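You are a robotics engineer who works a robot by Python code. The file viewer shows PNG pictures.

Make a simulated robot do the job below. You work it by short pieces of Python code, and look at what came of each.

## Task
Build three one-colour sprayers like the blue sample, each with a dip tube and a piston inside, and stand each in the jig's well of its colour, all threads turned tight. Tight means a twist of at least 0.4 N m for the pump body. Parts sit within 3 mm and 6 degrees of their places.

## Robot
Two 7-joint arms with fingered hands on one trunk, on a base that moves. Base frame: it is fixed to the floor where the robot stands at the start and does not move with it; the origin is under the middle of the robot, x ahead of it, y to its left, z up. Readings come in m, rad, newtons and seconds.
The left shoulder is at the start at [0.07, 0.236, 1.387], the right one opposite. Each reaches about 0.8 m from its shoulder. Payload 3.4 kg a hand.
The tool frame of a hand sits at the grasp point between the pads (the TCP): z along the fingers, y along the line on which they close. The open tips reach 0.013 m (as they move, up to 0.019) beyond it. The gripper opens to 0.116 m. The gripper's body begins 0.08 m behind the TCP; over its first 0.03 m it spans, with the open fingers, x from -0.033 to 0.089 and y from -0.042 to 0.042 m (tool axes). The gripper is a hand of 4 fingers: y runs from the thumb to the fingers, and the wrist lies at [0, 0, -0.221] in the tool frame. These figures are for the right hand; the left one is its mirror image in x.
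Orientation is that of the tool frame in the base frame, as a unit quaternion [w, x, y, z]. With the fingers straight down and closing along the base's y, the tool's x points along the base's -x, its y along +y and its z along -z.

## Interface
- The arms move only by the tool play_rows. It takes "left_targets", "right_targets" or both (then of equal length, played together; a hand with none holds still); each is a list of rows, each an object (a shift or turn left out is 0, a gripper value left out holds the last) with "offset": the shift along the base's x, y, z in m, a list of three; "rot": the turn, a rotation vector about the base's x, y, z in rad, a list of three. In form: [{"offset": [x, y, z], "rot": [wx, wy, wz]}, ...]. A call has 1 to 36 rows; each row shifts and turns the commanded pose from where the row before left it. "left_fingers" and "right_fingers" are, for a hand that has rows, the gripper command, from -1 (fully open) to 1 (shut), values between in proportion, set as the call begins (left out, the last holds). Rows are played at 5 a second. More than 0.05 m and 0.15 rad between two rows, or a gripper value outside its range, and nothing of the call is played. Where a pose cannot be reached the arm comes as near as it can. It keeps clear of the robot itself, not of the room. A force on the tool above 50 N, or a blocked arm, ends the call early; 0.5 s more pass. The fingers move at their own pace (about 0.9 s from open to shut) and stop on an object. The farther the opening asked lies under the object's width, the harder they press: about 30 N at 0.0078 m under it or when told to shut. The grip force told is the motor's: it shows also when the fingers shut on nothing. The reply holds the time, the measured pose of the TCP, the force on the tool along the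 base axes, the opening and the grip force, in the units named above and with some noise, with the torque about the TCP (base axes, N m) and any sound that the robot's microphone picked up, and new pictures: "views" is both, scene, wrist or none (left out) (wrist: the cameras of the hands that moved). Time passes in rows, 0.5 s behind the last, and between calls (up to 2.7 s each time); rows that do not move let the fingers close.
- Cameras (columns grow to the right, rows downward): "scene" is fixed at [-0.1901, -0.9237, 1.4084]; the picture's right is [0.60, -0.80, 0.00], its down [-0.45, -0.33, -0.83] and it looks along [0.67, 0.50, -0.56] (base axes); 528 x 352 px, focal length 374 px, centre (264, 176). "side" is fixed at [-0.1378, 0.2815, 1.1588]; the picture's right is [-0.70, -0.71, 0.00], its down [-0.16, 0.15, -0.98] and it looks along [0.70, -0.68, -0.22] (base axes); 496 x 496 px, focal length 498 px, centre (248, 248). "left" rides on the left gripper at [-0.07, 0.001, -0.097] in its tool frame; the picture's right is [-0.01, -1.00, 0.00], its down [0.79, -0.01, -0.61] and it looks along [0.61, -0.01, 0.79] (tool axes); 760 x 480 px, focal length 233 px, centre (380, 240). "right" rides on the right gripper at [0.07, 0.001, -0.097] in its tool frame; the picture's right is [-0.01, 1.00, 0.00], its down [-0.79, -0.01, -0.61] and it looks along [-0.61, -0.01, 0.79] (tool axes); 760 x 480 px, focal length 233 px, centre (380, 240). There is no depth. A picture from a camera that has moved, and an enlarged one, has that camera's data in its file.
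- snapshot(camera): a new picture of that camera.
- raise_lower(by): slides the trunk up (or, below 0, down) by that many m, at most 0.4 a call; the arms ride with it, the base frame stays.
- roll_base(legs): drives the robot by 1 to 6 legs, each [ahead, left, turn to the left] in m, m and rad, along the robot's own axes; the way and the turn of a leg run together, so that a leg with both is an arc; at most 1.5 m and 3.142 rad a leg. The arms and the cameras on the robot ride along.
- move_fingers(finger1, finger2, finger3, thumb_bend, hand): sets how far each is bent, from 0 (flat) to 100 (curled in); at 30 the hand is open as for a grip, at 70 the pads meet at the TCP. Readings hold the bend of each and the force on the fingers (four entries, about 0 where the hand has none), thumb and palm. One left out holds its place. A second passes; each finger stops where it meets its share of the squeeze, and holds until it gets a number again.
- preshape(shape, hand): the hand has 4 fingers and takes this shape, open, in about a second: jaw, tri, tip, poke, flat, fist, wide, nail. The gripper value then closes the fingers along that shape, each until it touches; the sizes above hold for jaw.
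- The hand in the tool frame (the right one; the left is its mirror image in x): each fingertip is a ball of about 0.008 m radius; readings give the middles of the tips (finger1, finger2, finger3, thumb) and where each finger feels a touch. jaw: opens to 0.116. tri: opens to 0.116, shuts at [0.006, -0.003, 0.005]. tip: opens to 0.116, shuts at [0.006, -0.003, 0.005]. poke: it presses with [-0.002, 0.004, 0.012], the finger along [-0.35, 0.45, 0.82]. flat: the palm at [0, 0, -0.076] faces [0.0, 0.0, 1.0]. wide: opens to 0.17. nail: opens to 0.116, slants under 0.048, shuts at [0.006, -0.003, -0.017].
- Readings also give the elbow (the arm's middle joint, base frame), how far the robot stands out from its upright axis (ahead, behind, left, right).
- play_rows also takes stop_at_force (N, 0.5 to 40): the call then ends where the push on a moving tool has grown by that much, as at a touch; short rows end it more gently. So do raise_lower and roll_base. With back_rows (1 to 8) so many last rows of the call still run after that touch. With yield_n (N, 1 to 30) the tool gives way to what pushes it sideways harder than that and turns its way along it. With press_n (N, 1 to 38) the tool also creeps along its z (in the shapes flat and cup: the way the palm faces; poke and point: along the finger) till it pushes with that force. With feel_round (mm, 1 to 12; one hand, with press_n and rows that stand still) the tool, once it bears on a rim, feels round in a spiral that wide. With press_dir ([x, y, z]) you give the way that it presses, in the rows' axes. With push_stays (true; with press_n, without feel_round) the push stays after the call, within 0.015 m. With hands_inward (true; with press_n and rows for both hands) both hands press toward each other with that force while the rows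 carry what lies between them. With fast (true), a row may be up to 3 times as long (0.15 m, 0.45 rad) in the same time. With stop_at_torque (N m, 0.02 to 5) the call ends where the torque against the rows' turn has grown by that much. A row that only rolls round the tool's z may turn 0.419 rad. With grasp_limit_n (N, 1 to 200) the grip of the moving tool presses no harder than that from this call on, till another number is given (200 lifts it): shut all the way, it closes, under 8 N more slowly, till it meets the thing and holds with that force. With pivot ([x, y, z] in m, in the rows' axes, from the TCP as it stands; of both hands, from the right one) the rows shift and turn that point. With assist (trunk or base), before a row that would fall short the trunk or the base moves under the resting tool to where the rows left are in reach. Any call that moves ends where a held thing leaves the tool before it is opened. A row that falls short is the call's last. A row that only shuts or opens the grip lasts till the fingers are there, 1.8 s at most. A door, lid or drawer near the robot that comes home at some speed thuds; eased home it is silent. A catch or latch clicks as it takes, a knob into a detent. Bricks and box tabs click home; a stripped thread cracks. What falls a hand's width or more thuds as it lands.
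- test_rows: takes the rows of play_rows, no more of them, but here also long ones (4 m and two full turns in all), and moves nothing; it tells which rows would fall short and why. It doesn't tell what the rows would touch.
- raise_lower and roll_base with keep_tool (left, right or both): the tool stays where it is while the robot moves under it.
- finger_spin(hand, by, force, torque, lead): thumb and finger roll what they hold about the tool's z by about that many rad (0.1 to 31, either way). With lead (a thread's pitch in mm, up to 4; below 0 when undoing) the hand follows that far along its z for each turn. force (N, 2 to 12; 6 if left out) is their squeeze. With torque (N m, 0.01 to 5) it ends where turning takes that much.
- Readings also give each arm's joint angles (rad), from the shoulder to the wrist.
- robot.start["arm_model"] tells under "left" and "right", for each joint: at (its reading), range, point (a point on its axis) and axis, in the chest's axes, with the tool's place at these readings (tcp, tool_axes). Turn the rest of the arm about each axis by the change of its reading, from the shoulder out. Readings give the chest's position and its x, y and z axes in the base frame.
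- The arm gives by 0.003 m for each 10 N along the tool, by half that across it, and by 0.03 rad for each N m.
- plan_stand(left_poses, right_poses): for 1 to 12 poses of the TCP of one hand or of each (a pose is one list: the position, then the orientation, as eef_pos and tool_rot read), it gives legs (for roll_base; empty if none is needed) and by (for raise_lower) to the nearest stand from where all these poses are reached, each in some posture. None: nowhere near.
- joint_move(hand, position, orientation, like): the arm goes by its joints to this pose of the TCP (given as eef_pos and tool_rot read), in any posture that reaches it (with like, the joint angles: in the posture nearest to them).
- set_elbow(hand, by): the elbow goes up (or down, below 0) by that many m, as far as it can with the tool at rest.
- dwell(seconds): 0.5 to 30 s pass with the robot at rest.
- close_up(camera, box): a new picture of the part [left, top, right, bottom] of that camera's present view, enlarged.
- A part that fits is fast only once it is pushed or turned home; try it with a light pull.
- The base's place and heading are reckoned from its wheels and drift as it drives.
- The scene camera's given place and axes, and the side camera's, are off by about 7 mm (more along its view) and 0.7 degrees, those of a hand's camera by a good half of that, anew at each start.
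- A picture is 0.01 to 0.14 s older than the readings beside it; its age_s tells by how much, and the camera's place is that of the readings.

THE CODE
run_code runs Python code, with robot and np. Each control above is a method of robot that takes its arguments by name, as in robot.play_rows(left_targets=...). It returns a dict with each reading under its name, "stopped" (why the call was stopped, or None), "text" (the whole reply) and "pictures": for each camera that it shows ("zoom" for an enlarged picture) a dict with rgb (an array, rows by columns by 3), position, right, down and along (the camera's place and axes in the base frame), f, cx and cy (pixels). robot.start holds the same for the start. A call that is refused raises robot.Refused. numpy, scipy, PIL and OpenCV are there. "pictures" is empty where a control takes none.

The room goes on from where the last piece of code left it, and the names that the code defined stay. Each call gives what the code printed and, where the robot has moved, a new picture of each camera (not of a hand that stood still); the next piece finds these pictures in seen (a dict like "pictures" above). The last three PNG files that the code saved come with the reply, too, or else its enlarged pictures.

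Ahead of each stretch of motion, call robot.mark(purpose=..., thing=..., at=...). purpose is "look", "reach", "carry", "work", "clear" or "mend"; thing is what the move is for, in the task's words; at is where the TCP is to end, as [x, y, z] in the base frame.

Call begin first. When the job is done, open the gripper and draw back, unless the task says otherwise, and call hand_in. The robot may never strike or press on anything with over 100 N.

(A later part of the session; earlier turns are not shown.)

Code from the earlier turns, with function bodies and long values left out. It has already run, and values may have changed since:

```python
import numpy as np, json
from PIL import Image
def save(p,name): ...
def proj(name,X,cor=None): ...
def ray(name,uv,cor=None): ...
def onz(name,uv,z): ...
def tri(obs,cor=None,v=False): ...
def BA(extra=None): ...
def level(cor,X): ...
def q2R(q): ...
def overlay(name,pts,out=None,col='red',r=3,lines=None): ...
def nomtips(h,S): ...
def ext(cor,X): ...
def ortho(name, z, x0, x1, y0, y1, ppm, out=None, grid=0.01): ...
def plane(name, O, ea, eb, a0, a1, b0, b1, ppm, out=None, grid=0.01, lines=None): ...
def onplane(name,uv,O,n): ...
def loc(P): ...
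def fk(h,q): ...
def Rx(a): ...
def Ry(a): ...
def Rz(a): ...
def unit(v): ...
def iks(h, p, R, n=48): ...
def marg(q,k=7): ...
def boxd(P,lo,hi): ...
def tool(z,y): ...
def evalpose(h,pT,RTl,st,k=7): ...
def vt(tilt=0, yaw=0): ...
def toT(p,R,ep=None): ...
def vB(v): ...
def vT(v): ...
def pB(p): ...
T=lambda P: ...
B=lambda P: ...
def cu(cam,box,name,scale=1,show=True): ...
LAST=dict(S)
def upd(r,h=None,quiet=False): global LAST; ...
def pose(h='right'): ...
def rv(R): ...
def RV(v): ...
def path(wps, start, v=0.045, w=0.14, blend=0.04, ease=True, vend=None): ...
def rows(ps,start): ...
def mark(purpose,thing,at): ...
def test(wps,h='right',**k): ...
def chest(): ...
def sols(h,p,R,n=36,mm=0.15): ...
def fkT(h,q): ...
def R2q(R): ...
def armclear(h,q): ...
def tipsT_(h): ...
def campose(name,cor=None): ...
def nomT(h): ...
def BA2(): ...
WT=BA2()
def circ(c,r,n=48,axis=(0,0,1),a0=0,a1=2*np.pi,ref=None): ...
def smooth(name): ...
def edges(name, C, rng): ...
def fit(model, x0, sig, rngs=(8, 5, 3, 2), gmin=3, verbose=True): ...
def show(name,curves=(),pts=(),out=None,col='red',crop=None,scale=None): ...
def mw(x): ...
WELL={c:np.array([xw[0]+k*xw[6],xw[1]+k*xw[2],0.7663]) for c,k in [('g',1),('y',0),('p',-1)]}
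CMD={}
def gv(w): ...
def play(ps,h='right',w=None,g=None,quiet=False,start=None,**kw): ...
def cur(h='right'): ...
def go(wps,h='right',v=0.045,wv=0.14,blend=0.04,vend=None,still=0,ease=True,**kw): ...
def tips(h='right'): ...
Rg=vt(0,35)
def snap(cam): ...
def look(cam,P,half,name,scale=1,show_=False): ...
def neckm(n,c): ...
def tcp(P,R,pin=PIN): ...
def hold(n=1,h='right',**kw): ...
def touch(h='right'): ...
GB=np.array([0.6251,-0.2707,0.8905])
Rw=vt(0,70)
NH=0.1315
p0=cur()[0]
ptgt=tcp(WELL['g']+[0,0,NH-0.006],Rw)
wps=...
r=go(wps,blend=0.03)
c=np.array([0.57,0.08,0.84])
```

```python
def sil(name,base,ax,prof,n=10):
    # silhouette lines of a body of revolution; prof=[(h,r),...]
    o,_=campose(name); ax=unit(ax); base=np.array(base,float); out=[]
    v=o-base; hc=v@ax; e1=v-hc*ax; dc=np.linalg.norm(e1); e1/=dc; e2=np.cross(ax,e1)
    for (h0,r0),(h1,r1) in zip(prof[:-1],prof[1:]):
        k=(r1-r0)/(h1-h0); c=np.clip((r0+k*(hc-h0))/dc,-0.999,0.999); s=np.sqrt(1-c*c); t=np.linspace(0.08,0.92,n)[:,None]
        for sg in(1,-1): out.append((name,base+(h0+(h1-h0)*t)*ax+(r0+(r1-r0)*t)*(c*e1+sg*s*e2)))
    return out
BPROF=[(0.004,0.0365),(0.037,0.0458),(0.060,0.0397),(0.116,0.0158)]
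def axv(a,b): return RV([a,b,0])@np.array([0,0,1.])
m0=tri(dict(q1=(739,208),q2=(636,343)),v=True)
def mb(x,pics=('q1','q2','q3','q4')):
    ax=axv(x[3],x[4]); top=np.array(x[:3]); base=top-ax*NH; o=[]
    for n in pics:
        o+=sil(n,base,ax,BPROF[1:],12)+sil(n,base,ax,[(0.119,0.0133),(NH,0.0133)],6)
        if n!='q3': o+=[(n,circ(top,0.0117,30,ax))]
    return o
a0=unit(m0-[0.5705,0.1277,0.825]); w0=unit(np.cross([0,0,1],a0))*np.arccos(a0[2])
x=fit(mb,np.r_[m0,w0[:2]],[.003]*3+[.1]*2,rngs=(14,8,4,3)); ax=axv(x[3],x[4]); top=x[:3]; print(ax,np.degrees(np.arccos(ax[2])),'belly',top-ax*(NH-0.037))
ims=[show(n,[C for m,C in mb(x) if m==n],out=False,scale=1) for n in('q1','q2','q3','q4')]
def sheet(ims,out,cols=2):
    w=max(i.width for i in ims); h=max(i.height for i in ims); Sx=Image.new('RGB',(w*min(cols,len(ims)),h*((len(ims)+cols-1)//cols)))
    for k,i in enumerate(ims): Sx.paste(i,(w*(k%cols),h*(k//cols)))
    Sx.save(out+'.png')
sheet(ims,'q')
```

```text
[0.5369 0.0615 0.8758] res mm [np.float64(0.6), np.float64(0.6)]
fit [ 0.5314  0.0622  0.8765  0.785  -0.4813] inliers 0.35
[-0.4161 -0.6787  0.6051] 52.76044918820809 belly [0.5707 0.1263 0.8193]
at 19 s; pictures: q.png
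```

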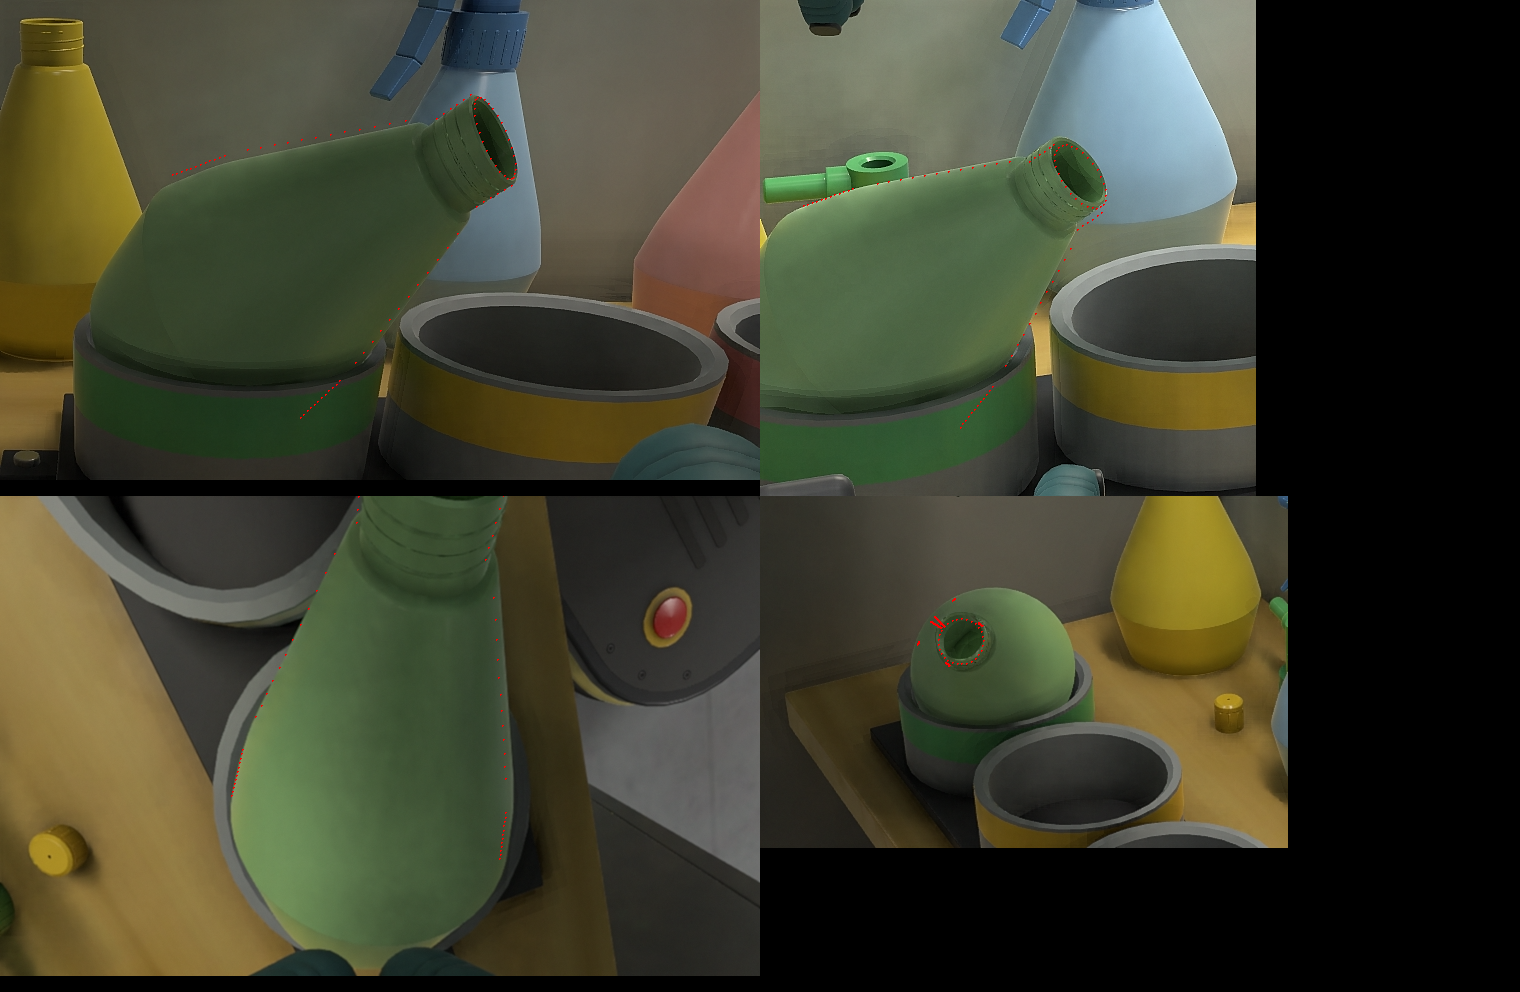

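```python
top=np.array([0.5318,0.0625,0.8760]); ax=unit([-0.412,-0.680,0.606]); belly=top-ax*(NH-0.037)
Rb=tool(-ax,[-0.853,0.523,0]); HG=0.102
pg=top-ax*(NH-HG-0.005)
mark('mend','green bottle',pg)
p0,R0=cur()
wps=[(p0+[-0.02,-0.06,0.0],RV(rv(Rb@R0.T)*0.5)@R0),(pg+ax*0.06,Rb),(pg+ax*0.04,Rb)]
test(wps+[(pg,Rb)],blend=0.03)
r=go(wps,blend=0.03,w=0.055); tips()
look('right',top,0.04,'q5')
x=fit(lambda x:[('q5',circ(top+Rb[:,0]*x[0]+Rb[:,1]*x[1],r_,48,ax)) for r_ in(0.0117,0.0133)],[0,0],[.003]*2,rngs=(14,8,4))
tp=top+Rb[:,0]*x[0]+Rb[:,1]*x[1]
show('q5',[circ(tp,0.0117,48,ax),circ(tp-ax*(NH-0.06),0.0397,60,ax),circ(tp-ax*(NH-0.037),0.0458,60,ax)])
```

```text
11 rows: right hand would fall short: row 7, 8 (row 7: joint 5 at its end (1 is at the shoulder); short by 0.019 m and 0.122 rad; another posture of the arm reaches the last pose; with assist the robot looks for a place from which the rows are in reach)
right fingertips at the last pose, as now bent (base frame): [[0.516, -0.148, 0.843], [0.536, -0.135, 0.872], [0.544, -0.146, 0.872], [0.527, -0.162, 0.842]]
right t=21.4 p [0.5379 0.0672 0.919 ] z [ 0.299  0.538 -0.788] y [-0.881  0.472 -0.013] F [ 0.4  0.5 -0.2] M [-0.01 -0.03 -0.02] w 0.0549 gf 0.0 
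   q [ 0.7   1.05 -1.46  2.46 -2.85  1.05  2.48] elbow [ 0.53  -0.35   1.134] chest z 1.2548 stopped None
   >> right hand out of reach, approached as far as the arm can: row 7 (row 7: joint 5 at its end (1 is at the shoulder); short by 0.018 m and 0.122 rad) | right joints allow a turn about the tool's z of: [0.873, -5.585]
   err mm [12.5 15.2 33.6] rot [-0.23   0.114  0.053]
tips [[18.4, 34.9, 4.8], [-19.4, 34.7, 3.8], [-19.5, -34.4, 4.9], [19.4, -35.7, 4.6]] forces [0.0, 0.0, 0.1, 0.1, 0.0, 0.1] bend [51.0, 51.0, 51.0, 51.0]
fit [-0.0023  0.0005] inliers 0.36
at 21 s; pictures: scene, right, left, side, q5.png
```

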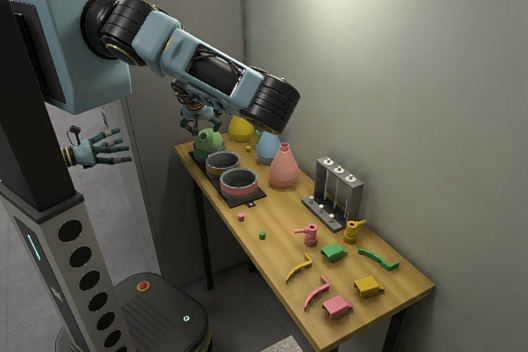

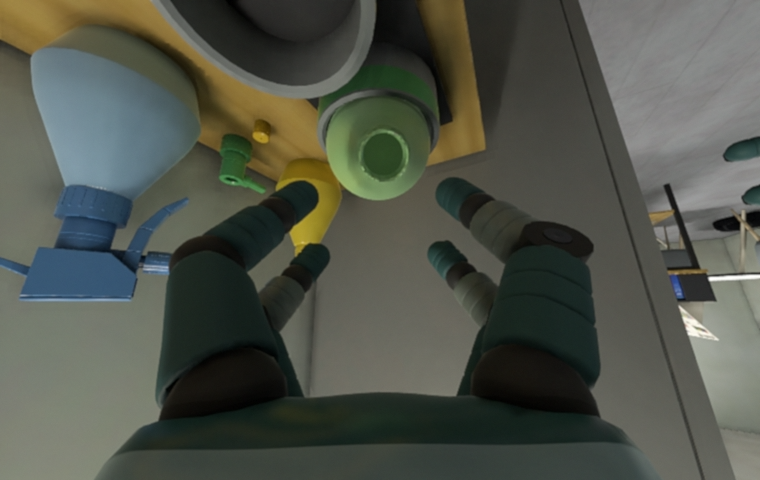

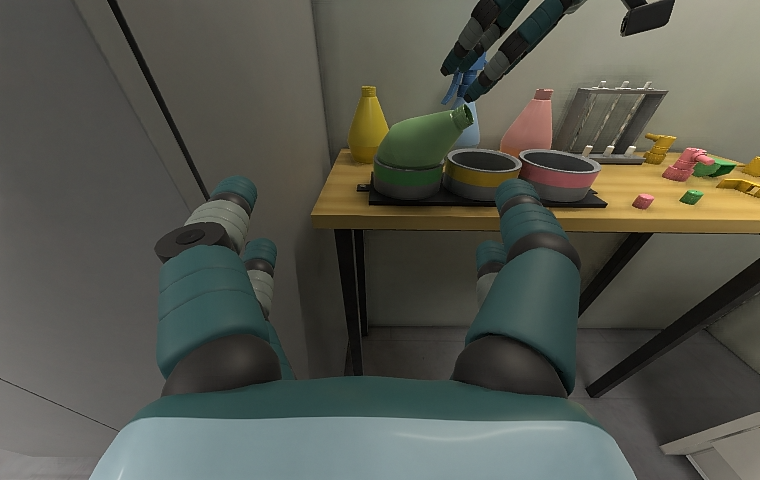

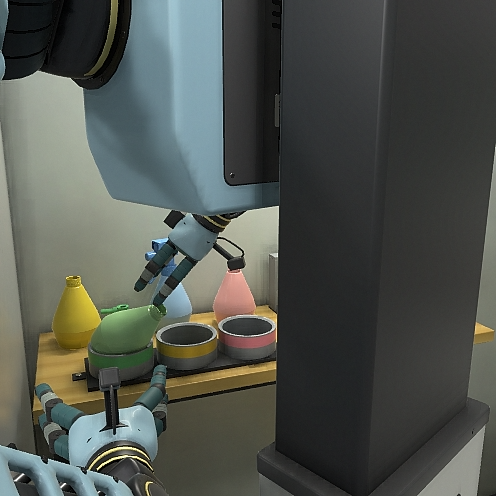

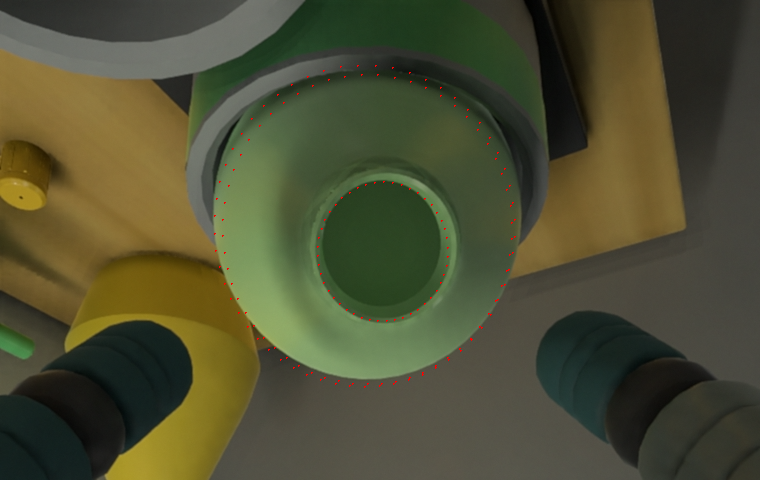

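```python
CMD['right']=None
def go(wps,h='right',v=0.045,wv=0.14,blend=0.04,vend=None,still=0,ease=True,chk=True,**kw):
    st=cur(h); ps=path(wps,st,v=v,w=wv,blend=blend,vend=vend,ease=ease); ps=ps+[ps[-1]]*still
    if chk:
        t=robot.test_rows(**{h+'_targets':rows(ps,st)[:36]})['text']
        if 'every row is in reach' not in t: raise RuntimeError(t)
    return play(ps,h,start=st,**kw)
def test(wps,h='right',wv=0.14,**k):
    st=cur(h); rs=rows(path(wps,st,w=wv,**k),st); print(len(rs),'rows:',robot.test_rows(**{h+'_targets':rs[:36]})['text'].split('\n')[0])
def lsol(p,R,h='right',mm=0.0):
    for q,e in sols(h,p,R,24,mm):
        if q[0]<2.4 and q[2]<1: print(np.round(q,2),np.round(e,3))
print('now');lsol(*pose())
print('grip');lsol(pg,Rb)
print('upright');lsol(WELL['g']+[0,0,0.107],vt(0,58))
```

```text
now
[ 1.66  0.82 -2.38  2.45  0.21 -0.91 -0.03] [ 0.601 -0.278  1.251]
[ 1.33  0.97 -2.06  2.45  0.26 -0.97 -0.32] [ 0.579 -0.316  1.2  ]
[ 0.87  1.04 -1.61  2.45  0.29 -1.03 -0.58] [ 0.544 -0.343  1.148]
[ 0.87  1.04 -1.61  2.45 -2.85  1.03  2.56] [ 0.544 -0.343  1.148]
[ 0.39  0.99 -1.14  2.45  0.3  -1.1  -0.84] [ 0.498 -0.355  1.1  ]
[ 0.39  0.99 -1.14  2.45 -2.84  1.1   2.3 ] [ 0.498 -0.355  1.1  ]
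[ 0.05  0.84 -0.8   2.45  0.29 -1.17 -1.09] [ 0.445 -0.354  1.058]
[ 0.05  0.84 -0.8   2.45 -2.85  1.17  2.06] [ 0.445 -0.354  1.058]
[-0.18  0.65 -0.59  2.45  0.26 -1.24 -1.33] [ 0.388 -0.337  1.026]
[-0.32  0.43 -0.46  2.45  0.21 -1.29 -1.57] [ 0.33  -0.307  1.005]
[-0.43  0.19 -0.36  2.45  0.16 -1.33 -1.81] [ 0.277 -0.266  0.998]
[-0.51 -0.05 -0.3   2.45  0.09 -1.36 -2.04] [ 0.231 -0.217  1.003]
[-0.58 -0.29 -0.25  2.45  0.03 -1.38 -2.28] [ 0.196 -0.162  1.022]
grip
[ 1.35  0.72 -2.45  2.23 -0.45 -1.01  0.38] [ 0.598 -0.258  1.186]
[ 1.35  0.72 -2.45  2.23  2.69  1.01 -2.76] [ 0.598 -0.258  1.186]
[ 1.1   0.88 -2.17  2.23 -0.44 -0.92  0.13] [ 0.569 -0.304  1.152]
[ 0.72  0.98 -1.77  2.23 -0.41 -0.82 -0.13] [ 0.528 -0.339  1.118]
[ 0.28  0.97 -1.31  2.23 -0.33 -0.74 -0.43] [ 0.477 -0.361  1.087]
[ 0.28  0.97 -1.31  2.23  2.81  0.74  2.71] [ 0.477 -0.361  1.087]
[-0.09  0.87 -0.93  2.23 -0.22 -0.68 -0.76] [ 0.42  -0.368  1.059]
[-0.33  0.69 -0.66  2.23 -0.07 -0.65 -1.12] [ 0.36  -0.359  1.038]
[-0.49  0.49 -0.48  2.23  0.09 -0.65 -1.49] [ 0.302 -0.336  1.024]
[-0.59  0.26 -0.34  2.23  0.23 -0.69 -1.85] [ 0.25  -0.3    1.018]
[-0.66  0.03 -0.24  2.23  0.34 -0.75 -2.17] [ 0.207 -0.253  1.022]
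[-0.66  0.03 -0.24  2.23 -2.8   0.75  0.97] [ 0.207 -0.253  1.022]
[-0.71 -0.21 -0.15  2.23  0.41 -0.83 -2.46] [ 0.176 -0.198  1.034]
[-0.71 -0.21 -0.15  2.23 -2.73  0.83  0.68] [ 0.176 -0.198  1.034]
upright
[ 1.86  0.08 -2.42  1.7   1.87 -0.74 -0.81] [ 0.587 -0.085  1.313]
[ 1.86  0.08 -2.42  1.7  -1.28  0.74  2.33] [ 0.587 -0.085  1.313]
[ 1.71  0.22 -2.24  1.7   1.65 -0.93 -0.76] [ 0.604 -0.115  1.275]
[ 1.71  0.22 -2.24  1.7  -1.49  0.93  2.38] [ 0.604 -0.115  1.275]
[ 1.53  0.33 -2.03  1.7   1.47 -1.11 -0.77] [ 0.61  -0.142  1.232]
[ 1.53  0.33 -2.03  1.7  -1.67  1.11  2.38] [ 0.61  -0.142  1.232]
[ 1.33  0.4  -1.79  1.7   1.3  -1.29 -0.8 ] [ 0.605 -0.161  1.185]
[ 1.33  0.4  -1.79  1.7  -1.84  1.29  2.34] [ 0.605 -0.161  1.185]
[ 1.1   0.42 -1.54  1.7   1.13 -1.47 -0.87] [ 0.588 -0.174  1.137]
[ 1.1   0.42 -1.54  1.7  -2.02  1.47  2.27] [ 0.588 -0.174  1.137]
[ 0.88  0.39 -1.29  1.7   0.94 -1.63 -0.96] [ 0.562 -0.177  1.093]
[ 0.88  0.39 -1.29  1.7  -2.2   1.63  2.18] [ 0.562 -0.177  1.093]
[ 0.68  0.31 -1.06  1.7   0.74 -1.77 -1.09] [ 0.528 -0.172  1.055]
[ 0.68  0.31 -1.06  1.7  -2.4   1.77  2.05] [ 0.528 -0.172  1.055]
[ 0.51  0.19 -0.85  1.7   0.52 -1.88 -1.24] [ 0.489 -0.158  1.026]
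[ 0.51  0.19 -0.85  1.7  -2.62  1.88  1.9 ] [ 0.489 -0.158  1.026]
[ 0.37  0.04 -0.67  1.7   0.27 -1.95 -1.43] [ 0.446 -0.136  1.007]
[ 0.25 -0.13 -0.52  1.7   0.01 -1.98 -1.63] [ 0.403 -0.109  1.   ]
[ 0.16 -0.32 -0.37  1.7  -0.25 -1.96 -1.83] [ 0.363 -0.077  1.006]
at 21 s; pictures: none, as the robot has not moved
```

```python
def nearest(h,p,R,like,n=72):
    ss=sols(h,p,R,n,0.05); return min(ss,key=lambda a:np.linalg.norm(a[0]-np.array(like)))
q0=np.array(LAST['right_joint angles']); pp=pg+ax*0.07
q1,e1=nearest('right',pp,Rb,[0.7,1.0,-1.7,2.35,-0.4,-0.8,-0.15]); print(q1,e1,pp)
c,Rc=chest()
for t in np.linspace(0,1,11):
    p,R,pts=fkT('right',q0+(q1-q0)*t); cam=p+R@[0.09,0,-0.11]; print(np.round(p,3),'z',np.round(R[:,2],2),'cam',np.round(cam,3),'in chest',np.round(Rc.T@(cam-c),2),'wrist',np.round(Rc.T@(pts[5]-c),2))
```

```text
Traceback (most recent call last):
  File "code36", line 5, in <module>
    q1,e1=nearest('right',pp,Rb,[0.7,1.0,-1.7,2.35,-0.4,-0.8,-0.15]); print(q1,e1,pp)
          ~~~~~~~^^^^^^^^^^^^^^^^^^^^^^^^^^^^^^^^^^^^^^^^^^^^^^^^^^^
  File "code36", line 3, in nearest
    ss=sols(h,p,R,n,0.05); return min(ss,key=lambda a:np.linalg.norm(a[0]-np.array(like)))
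                                  ~~~^^^^^^^^^^^^^^^^^^^^^^^^^^^^^^^^^^^^^^^^^^^^^^^^^^^^^
ValueError: min() iterable argument is empty
at 21 s; pictures: none, as the robot has not moved
```

```python
pp=pg+ax*0.05
q1,e1=nearest('right',pp,Rb,[0.7,1.0,-1.7,2.35,-0.4,-0.8,-0.15]); print(q1,e1,pp)
def botd(P,base,a):
    h=(P-base)@a; r=np.linalg.norm(P-base-np.outer(h,a),axis=1); hs=np.linspace(0,NH,60); rs=np.interp(hs,[0,.037,.06,.116,.118,NH],[.036,.046,.04,.016,.0135,.0135])
    return np.min(np.hypot(h[:,None]-hs,np.maximum(r[:,None]-rs,0)))
for t in np.linspace(0,1,11):
    p,R,pts=fkT('right',q0+(q1-q0)*t); cam=p+R@[0.09,0,-0.11]; TP=p+np.array(LAST['right_fingertips'])@R.T
    print(np.round(p,3),'z',np.round(R[:,2],2),'cam',np.round(cam,3),'in chest',np.round(Rc.T@(cam-c),2),'wrist',np.round(Rc.T@(pts[5]-c),2),'tips to bottle %.3f'%botd(TP,top-ax*NH,ax))
```

```text
[ 0.6503  1.1461 -1.7515  2.4116 -0.4565 -0.8417 -0.1663] [ 0.5102 -0.3759  1.1412] [0.5213 0.0452 0.8915]
Traceback (most recent call last):
  File "code37", line 9, in <module>
    print(np.round(p,3),'z',np.round(R[:,2],2),'cam',np.round(cam,3),'in chest',np.round(Rc.T@(cam-c),2),'wrist',np.round(Rc.T@(pts[5]-c),2),'tips to bottle %.3f'%botd(TP,top-ax*NH,ax))
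                                                                                         ^^
NameError: name 'Rc' is not defined
at 21 s; pictures: none, as the robot has not moved
```

```python
c,Rc=chest()
for t in np.linspace(0,1,11):
    p,R,pts=fkT('right',q0+(q1-q0)*t); cam=p+R@[0.09,0,-0.11]; TP=p+np.array(LAST['right_fingertips'])@R.T
    print(np.round(p,3),'z',np.round(R[:,2],2),'cam',np.round(cam,3),'in chest',np.round(Rc.T@(cam-c),2),'wrist',np.round(Rc.T@(pts[5]-c),2),'tips to bottle %.3f'%botd(TP,top-ax*NH,ax))
```

```text
[0.535 0.066 0.92 ] z [ 0.3   0.54 -0.79] cam [ 0.47  -0.056  0.951] in chest [ 0.24 -0.17 -0.3 ] wrist [ 0.24 -0.16 -0.16] tips to bottle 0.033
[0.472 0.077 0.91 ] z [ 0.03  0.6  -0.8 ] cam [ 0.446 -0.059  0.945] in chest [ 0.22 -0.16 -0.31] wrist [ 0.24 -0.16 -0.17] tips to bottle 0.027
[0.418 0.087 0.921] z [-0.2   0.67 -0.71] cam [ 0.423 -0.054  0.941] in chest [ 0.2  -0.14 -0.31] wrist [ 0.23 -0.17 -0.18] tips to bottle 0.075
[0.382 0.099 0.945] z [-0.35  0.74 -0.57] cam [ 0.404 -0.042  0.942] in chest [ 0.19 -0.13 -0.31] wrist [ 0.23 -0.17 -0.18] tips to bottle 0.120
[0.367 0.111 0.975] z [-0.4   0.82 -0.41] cam [ 0.39  -0.026  0.945] in chest [ 0.18 -0.1  -0.31] wrist [ 0.22 -0.17 -0.19] tips to bottle 0.150
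[0.374 0.123 0.999] z [-0.35  0.9  -0.26] cam [ 0.386 -0.009  0.949] in chest [ 0.18 -0.09 -0.31] wrist [ 0.22 -0.18 -0.2 ] tips to bottle 0.162
[0.4   0.132 1.011] z [-0.22  0.96 -0.18] cam [0.393 0.004 0.949] in chest [ 0.2  -0.08 -0.31] wrist [ 0.21 -0.18 -0.2 ] tips to bottle 0.154
[0.436 0.132 1.005] z [-0.04  0.98 -0.18] cam [0.408 0.007 0.942] in chest [ 0.21 -0.08 -0.31] wrist [ 0.2  -0.18 -0.21] tips to bottle 0.126
[0.474 0.119 0.98 ] z [ 0.16  0.95 -0.26] cam [ 0.427 -0.004  0.926] in chest [ 0.22 -0.1  -0.33] wrist [ 0.2  -0.19 -0.22] tips to bottle 0.082
[0.505 0.091 0.94 ] z [ 0.32  0.85 -0.41] cam [ 0.442 -0.031  0.905] in chest [ 0.23 -0.13 -0.35] wrist [ 0.19 -0.19 -0.22] tips to bottle 0.029
[0.522 0.047 0.892] z [ 0.41  0.68 -0.61] cam [ 0.448 -0.075  0.887] in chest [ 0.21 -0.17 -0.37] wrist [ 0.19 -0.19 -0.23] tips to bottle 0.032
at 21 s; pictures: none, as the robot has not moved
```

```python
def jmove(p,R,like,h='right'):
    r=robot.joint_move(hand=h,position=[float(x) for x in pB(p)],orientation=R2q(R),like=[float(x) for x in like]); upd(r,h); CMD[h]=(np.array(p),R) if not r['stopped'] else None
    print('   err mm',np.round(1000*(pose(h)[0]-p),1),np.round(rv(pose(h)[1]@R.T),3)); return r
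print(min(botd((lambda a:a[0]+np.array(LAST['right_fingertips'])@a[1].T)(fkT('right',q0+(q1-q0)*t)),top-ax*NH,ax) for t in np.linspace(0,1,81)))
jmove(pp,Rb,q1)
look('right',top,0.045,'q5')
x=fit(lambda x:[('q5',circ(top+Rb[:,0]*x[0]+Rb[:,1]*x[1],r_,48,ax)) for r_ in(0.0117,0.0133)],[0,0],[.003]*2,rngs=(14,8,4))
tp=top+Rb[:,0]*x[0]+Rb[:,1]*x[1]
show('q5',[circ(tp,0.0117,48,ax)]+[C for _,C in sil('q5',tp-ax*NH,ax,BPROF[1:])])
```

```text
0.01680748869067264
right t=24.2 p [0.5215 0.0455 0.8903] z [ 0.41   0.68  -0.608] y [-0.855  0.519  0.004] F [1.1 0.2 0. ] M [-0.02  0.01  0.01] w 0.0547 gf 0.0 
   q [ 0.61  1.15 -1.72  2.42 -0.46 -0.84 -0.18] elbow [ 0.509 -0.378  1.138] chest z 1.2546 stopped None
   err mm [ 0.2  0.3 -1.2] [-0.001  0.002  0.001]
fit [-0.004   0.0003] inliers 0.76
at 24 s; pictures: scene, right, side, q5.png
```

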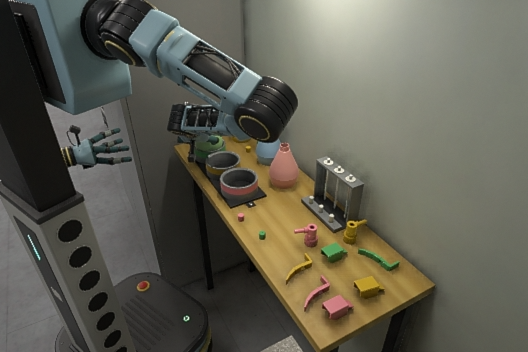

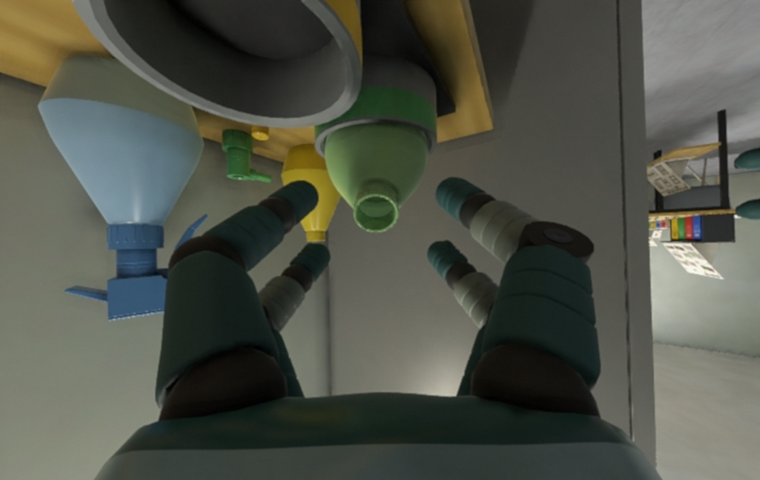

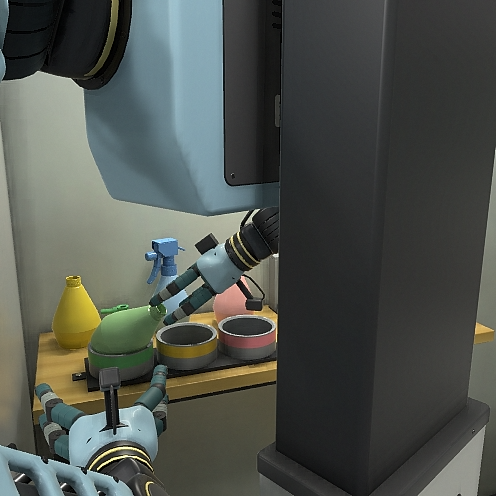

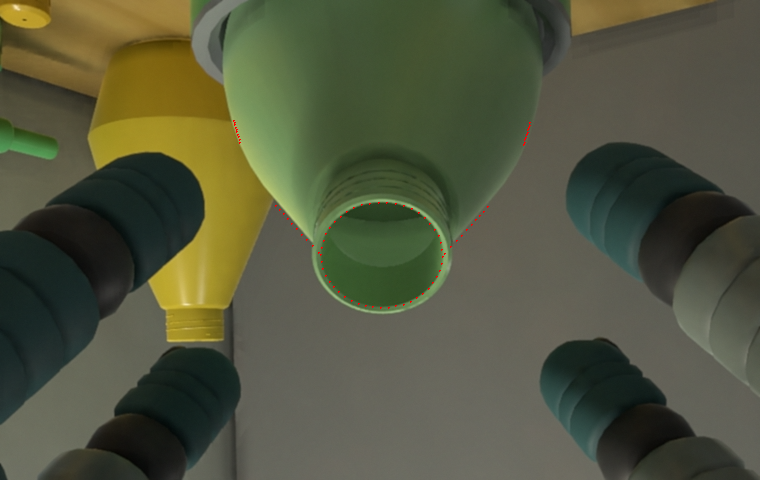

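```python
def nomtip(h='right',w=None):
    p,R=pose(h); y=(w if w is not None else LAST[h+'_gripper_width'])/2+0.008; m=1 if h=='right' else -1
    return np.array([p+R@np.array(t) for t in [[m*.019,y,.005],[-m*.019,y,.005],[-m*.019,-y,.005],[m*.019,-y,.005]]])
def balls(name,Ps,r=0.008):
    o,_=campose(name); return [circ(P,r,30,P-o) for P in Ps]
p,R=pose()
look('side',p,0.05,'r1',2); look('left',p,0.045,'r2',1.5); cu('right',[200,90,510,270],'r3',2)
show('r1',balls('r1',nomtip())+[circ(top,0.0133,40,ax)]); show('r2',balls('r2',nomtip())+[circ(top,0.0133,40,ax)])
show('r3',[circ(WT['ybot'],0.0133),circ(WT['gpump'],0.012),circ(WT['ynoz'],0.008),circ(WELL['g']+[0,0,0.045],0.054,100),circ(WELL['y']+[0,0,0.045],0.054,100),circ(top,0.0133,40,ax)]+balls('r3',nomtip()),[WT['tabFL']])
```

```text
at 24 s; pictures: r1.png, r2.png, r3.png
```

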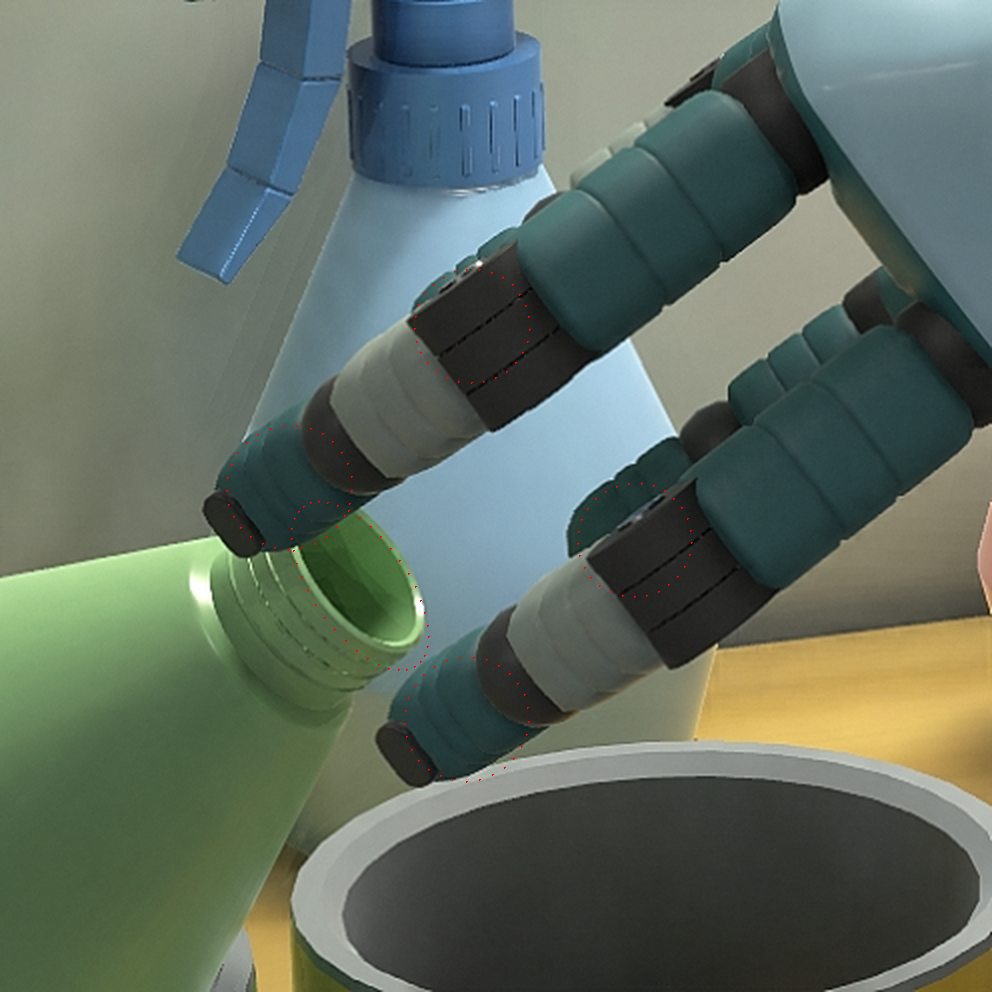

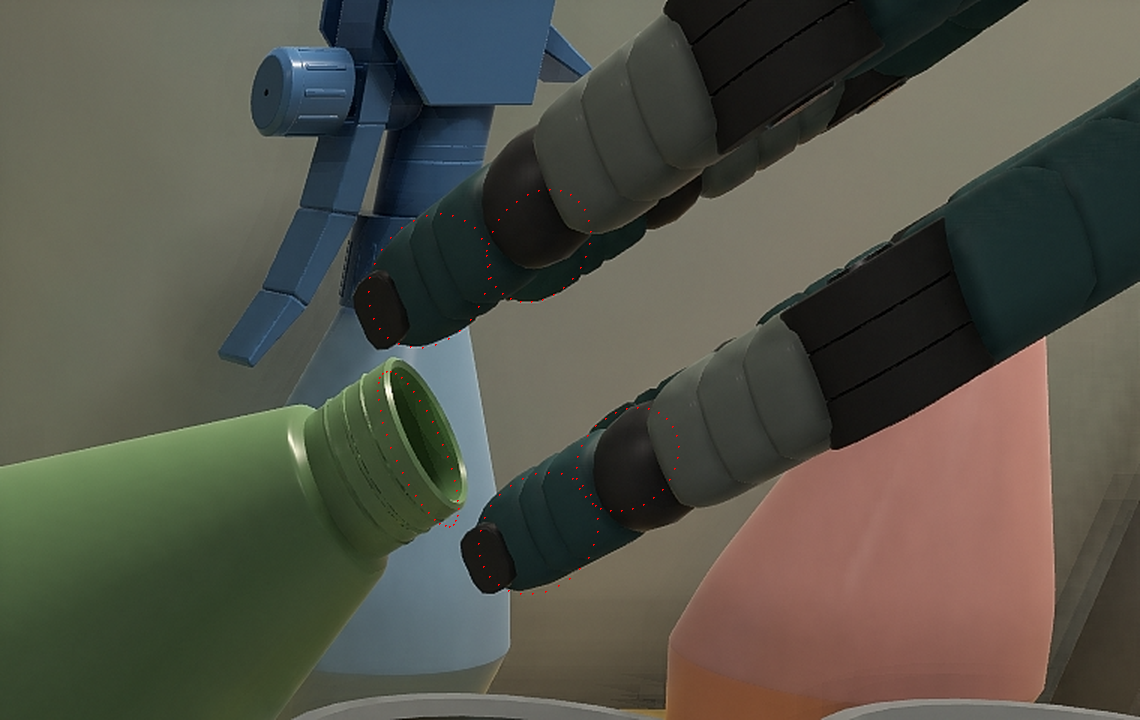

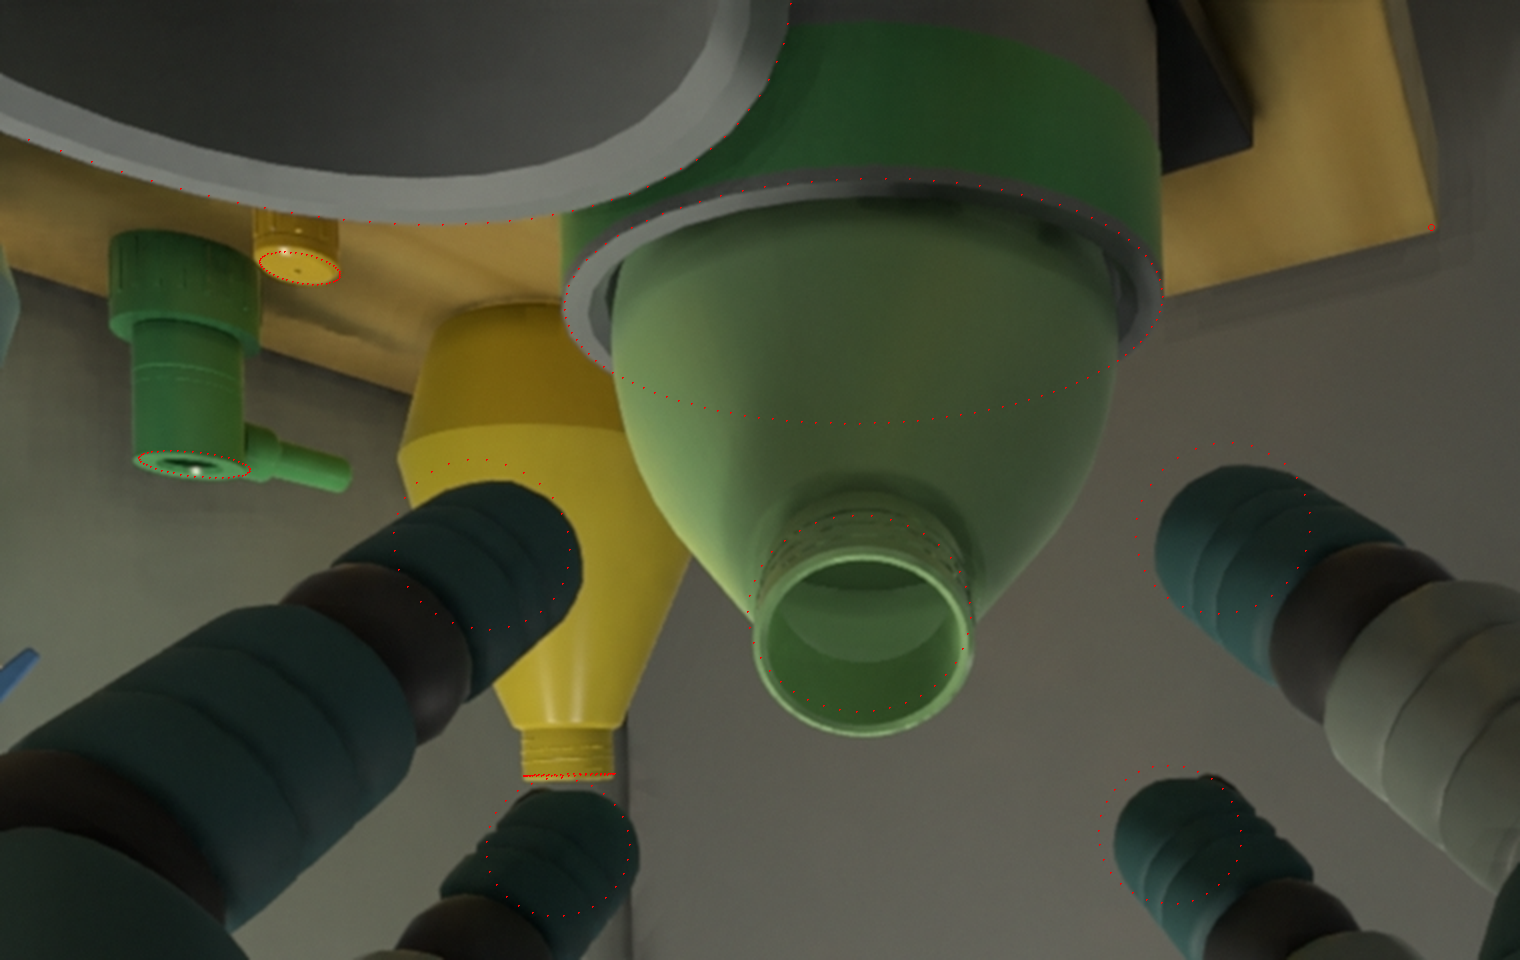

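```python
top=tp.copy()
x=fit(lambda x:[(n,circ(x[:3],r_,40,ax)) for n in('r1','r2','r3','q5') for r_ in(0.0117,0.0133)],top+ax*0.001,[.003]*3,rngs=(8,6,4,3))
top=x[:3]; ax=unit(top-[0.5706,0.1265,0.8195]); print(ax,np.linalg.norm(top-[0.5706,0.1265,0.8195])); belly=top-ax*(NH-0.037)
Rb=tool(-ax,[-0.853,0.523,0]); pg=top-ax*(NH-HG-0.005)
mark('mend','green bottle',pg)
go([(pg+ax*0.025,Rb),(pg,Rb)],v=0.02,blend=0.015)
r=hold(3,g=1,grasp_limit_n=12); tips(); touch()
```

```text
fit [0.5315 0.0627 0.8796] inliers 0.45
[-0.4074 -0.6648  0.6261] 0.0959393814228462
right t=25.6 p [0.5418 0.0785 0.865 ] z [ 0.404  0.665 -0.628] y [-0.853  0.523  0.005] F [-0.4  1.2  0.9] M [0.02 0.03 0.02] w 0.0547 gf 0.1 
   q [ 0.65  0.99 -1.69  2.26 -0.34 -0.83 -0.22] elbow [ 0.524 -0.342  1.113] chest z 1.2546 stopped None
   >> right joints allow a turn about the tool's z of: [5.236, -3.491]
   err mm [ 0.3 -0.5  0.8] rot [-0.     0.005  0.   ]
right t=27.4 p [0.5415 0.078  0.8651] z [ 0.408  0.663 -0.628] y [-0.851  0.526  0.001] F [ 0.   0.2 -0.4] M [-0.03  0.04  0.02] w 0.0238 gf 8.5 
   q [ 0.65  1.   -1.69  2.26 -0.34 -0.83 -0.22] elbow [ 0.524 -0.342  1.113] chest z 1.2546 stopped None
   >> right joints allow a turn about the tool's z of: [5.236, -3.491]
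   err mm [-0.  -1.   0.9] rot [-0.001  0.002 -0.004]
tips [[19.1, 19.8, 5.0], [-18.8, 18.9, 4.4], [-18.7, -16.9, 3.6], [19.4, -18.9, 3.8]] forces [7.0, 5.5, 5.6, 0.0, 6.5, 0.1] bend [62.0, 63.0, 63.0, 62.0]
{'right_touch': [[0.0163, 0.0155, 0.0073], [-0.0146, 0.0146, 0.0057], [-0.0159, -0.0141, 0.0064], [0.0149, -0.0146, 0.0074]]}
at 27 s; pictures: scene, right, side
```

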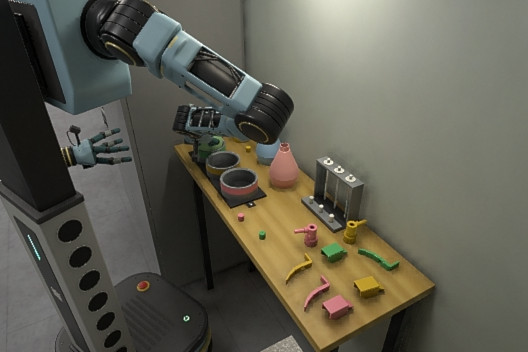

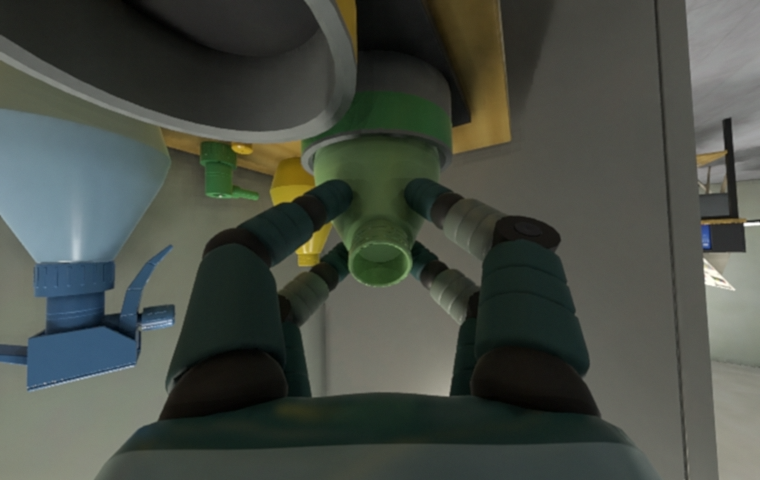

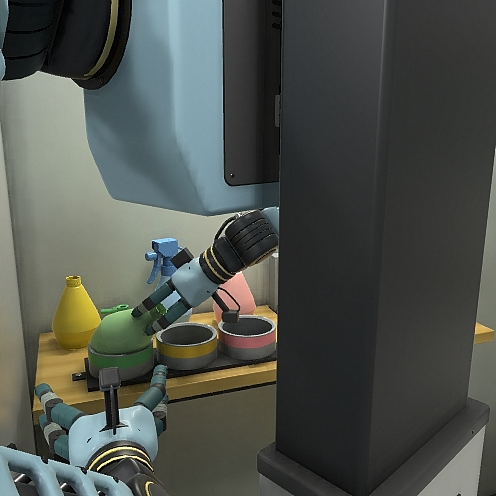

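```python
p0,R0=cur(); bt=R0.T@(belly-p0); print(bt)
Ru=vt(0,58.5); Wg=WELL['g']
wps=[]
for f,zb in [(0,0.832),(0.12,0.843),(0.35,0.846),(0.6,0.846),(0.85,0.843),(1,0.838),(1,0.825)]:
    R=RV(rv(Ru@R0.T)*f)@R0; wps.append((np.array([Wg[0],Wg[1]-0.001*(1-f),zb])-R@bt,R))
mark('mend','green bottle',wps[-1][0]-[0,0,0.022])
go(wps,v=0.015,wv=0.09,blend=0.01); tips(); touch()
def fitbottle(pics,top0,rngs=(10,6,3),fixz=False,prof=BPROF[1:]):
    def m(x):
        a=axv(x[3],x[4]); t=np.array(x[:3]); o=[]
        for n in pics: o+=sil(n,t-a*NH,a,prof,12)+sil(n,t-a*NH,a,[(0.119,0.0133),(NH,0.0133)],6)+[(n,circ(t,r_,30,a)) for r_ in(0.0117,0.0133)]
        return o
    x=fit(m,np.r_[top0,0,0],[.003,.003,.0002 if fixz else .003,.05,.05],rngs=rngs); return x,m
t0=np.array([Wg[0],Wg[1],0.825+NH-0.037])
look('right',t0-[0,0,0.03],0.055,'r1'); look('side',t0-[0,0,0.05],0.07,'r2'); look('left',t0-[0,0,0.05],0.06,'r3'); look('scene',t0-[0,0,0.05],0.07,'r4')
x,m=fitbottle(['r1','r2','r3'],t0)
sheet([show(n,[C for k,C in m(x) if k==n],out=False,scale=1) for n in('r1','r2','r3','r4')],'q')
```

```text
[-0.    0.    0.07]
right t=31.3 p [0.5706 0.1271 0.8952] z [ 0.003  0.003 -1.   ] y [-0.852  0.524 -0.001] F [ 0.4  0.1 -0.1] M [-0.02 -0.01  0.  ] w 0.0231 gf 8.2 
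   q [ 1.13  0.44 -1.52  1.76  1.16 -1.51 -0.85] elbow [ 0.592 -0.175  1.144] chest z 1.2552 stopped None
   >> right joints allow a turn about the tool's z of: [4.363, -2.094]
   err mm [ 0.1 -0.6  0.2] rot [ 0.003 -0.003 -0.002]
tips [[18.6, 19.4, 3.8], [-18.2, 16.0, 2.9], [-19.1, -16.2, 3.3], [18.7, -17.3, 4.8]] forces [7.4, 5.2, 7.5, 0.0, 7.3, 0.1] bend [63.0, 65.0, 65.0, 62.0]
{'right_touch': [[0.0166, 0.0136, 0.0073], [-0.0149, 0.0118, 0.0053], [-0.0133, -0.0147, 0.0056], [0.0161, -0.014, 0.0063]]}
fit [ 0.5696  0.129   0.9166 -0.0121  0.0099] inliers 0.34
at 31 s; pictures: scene, right, left, side, q.png
```

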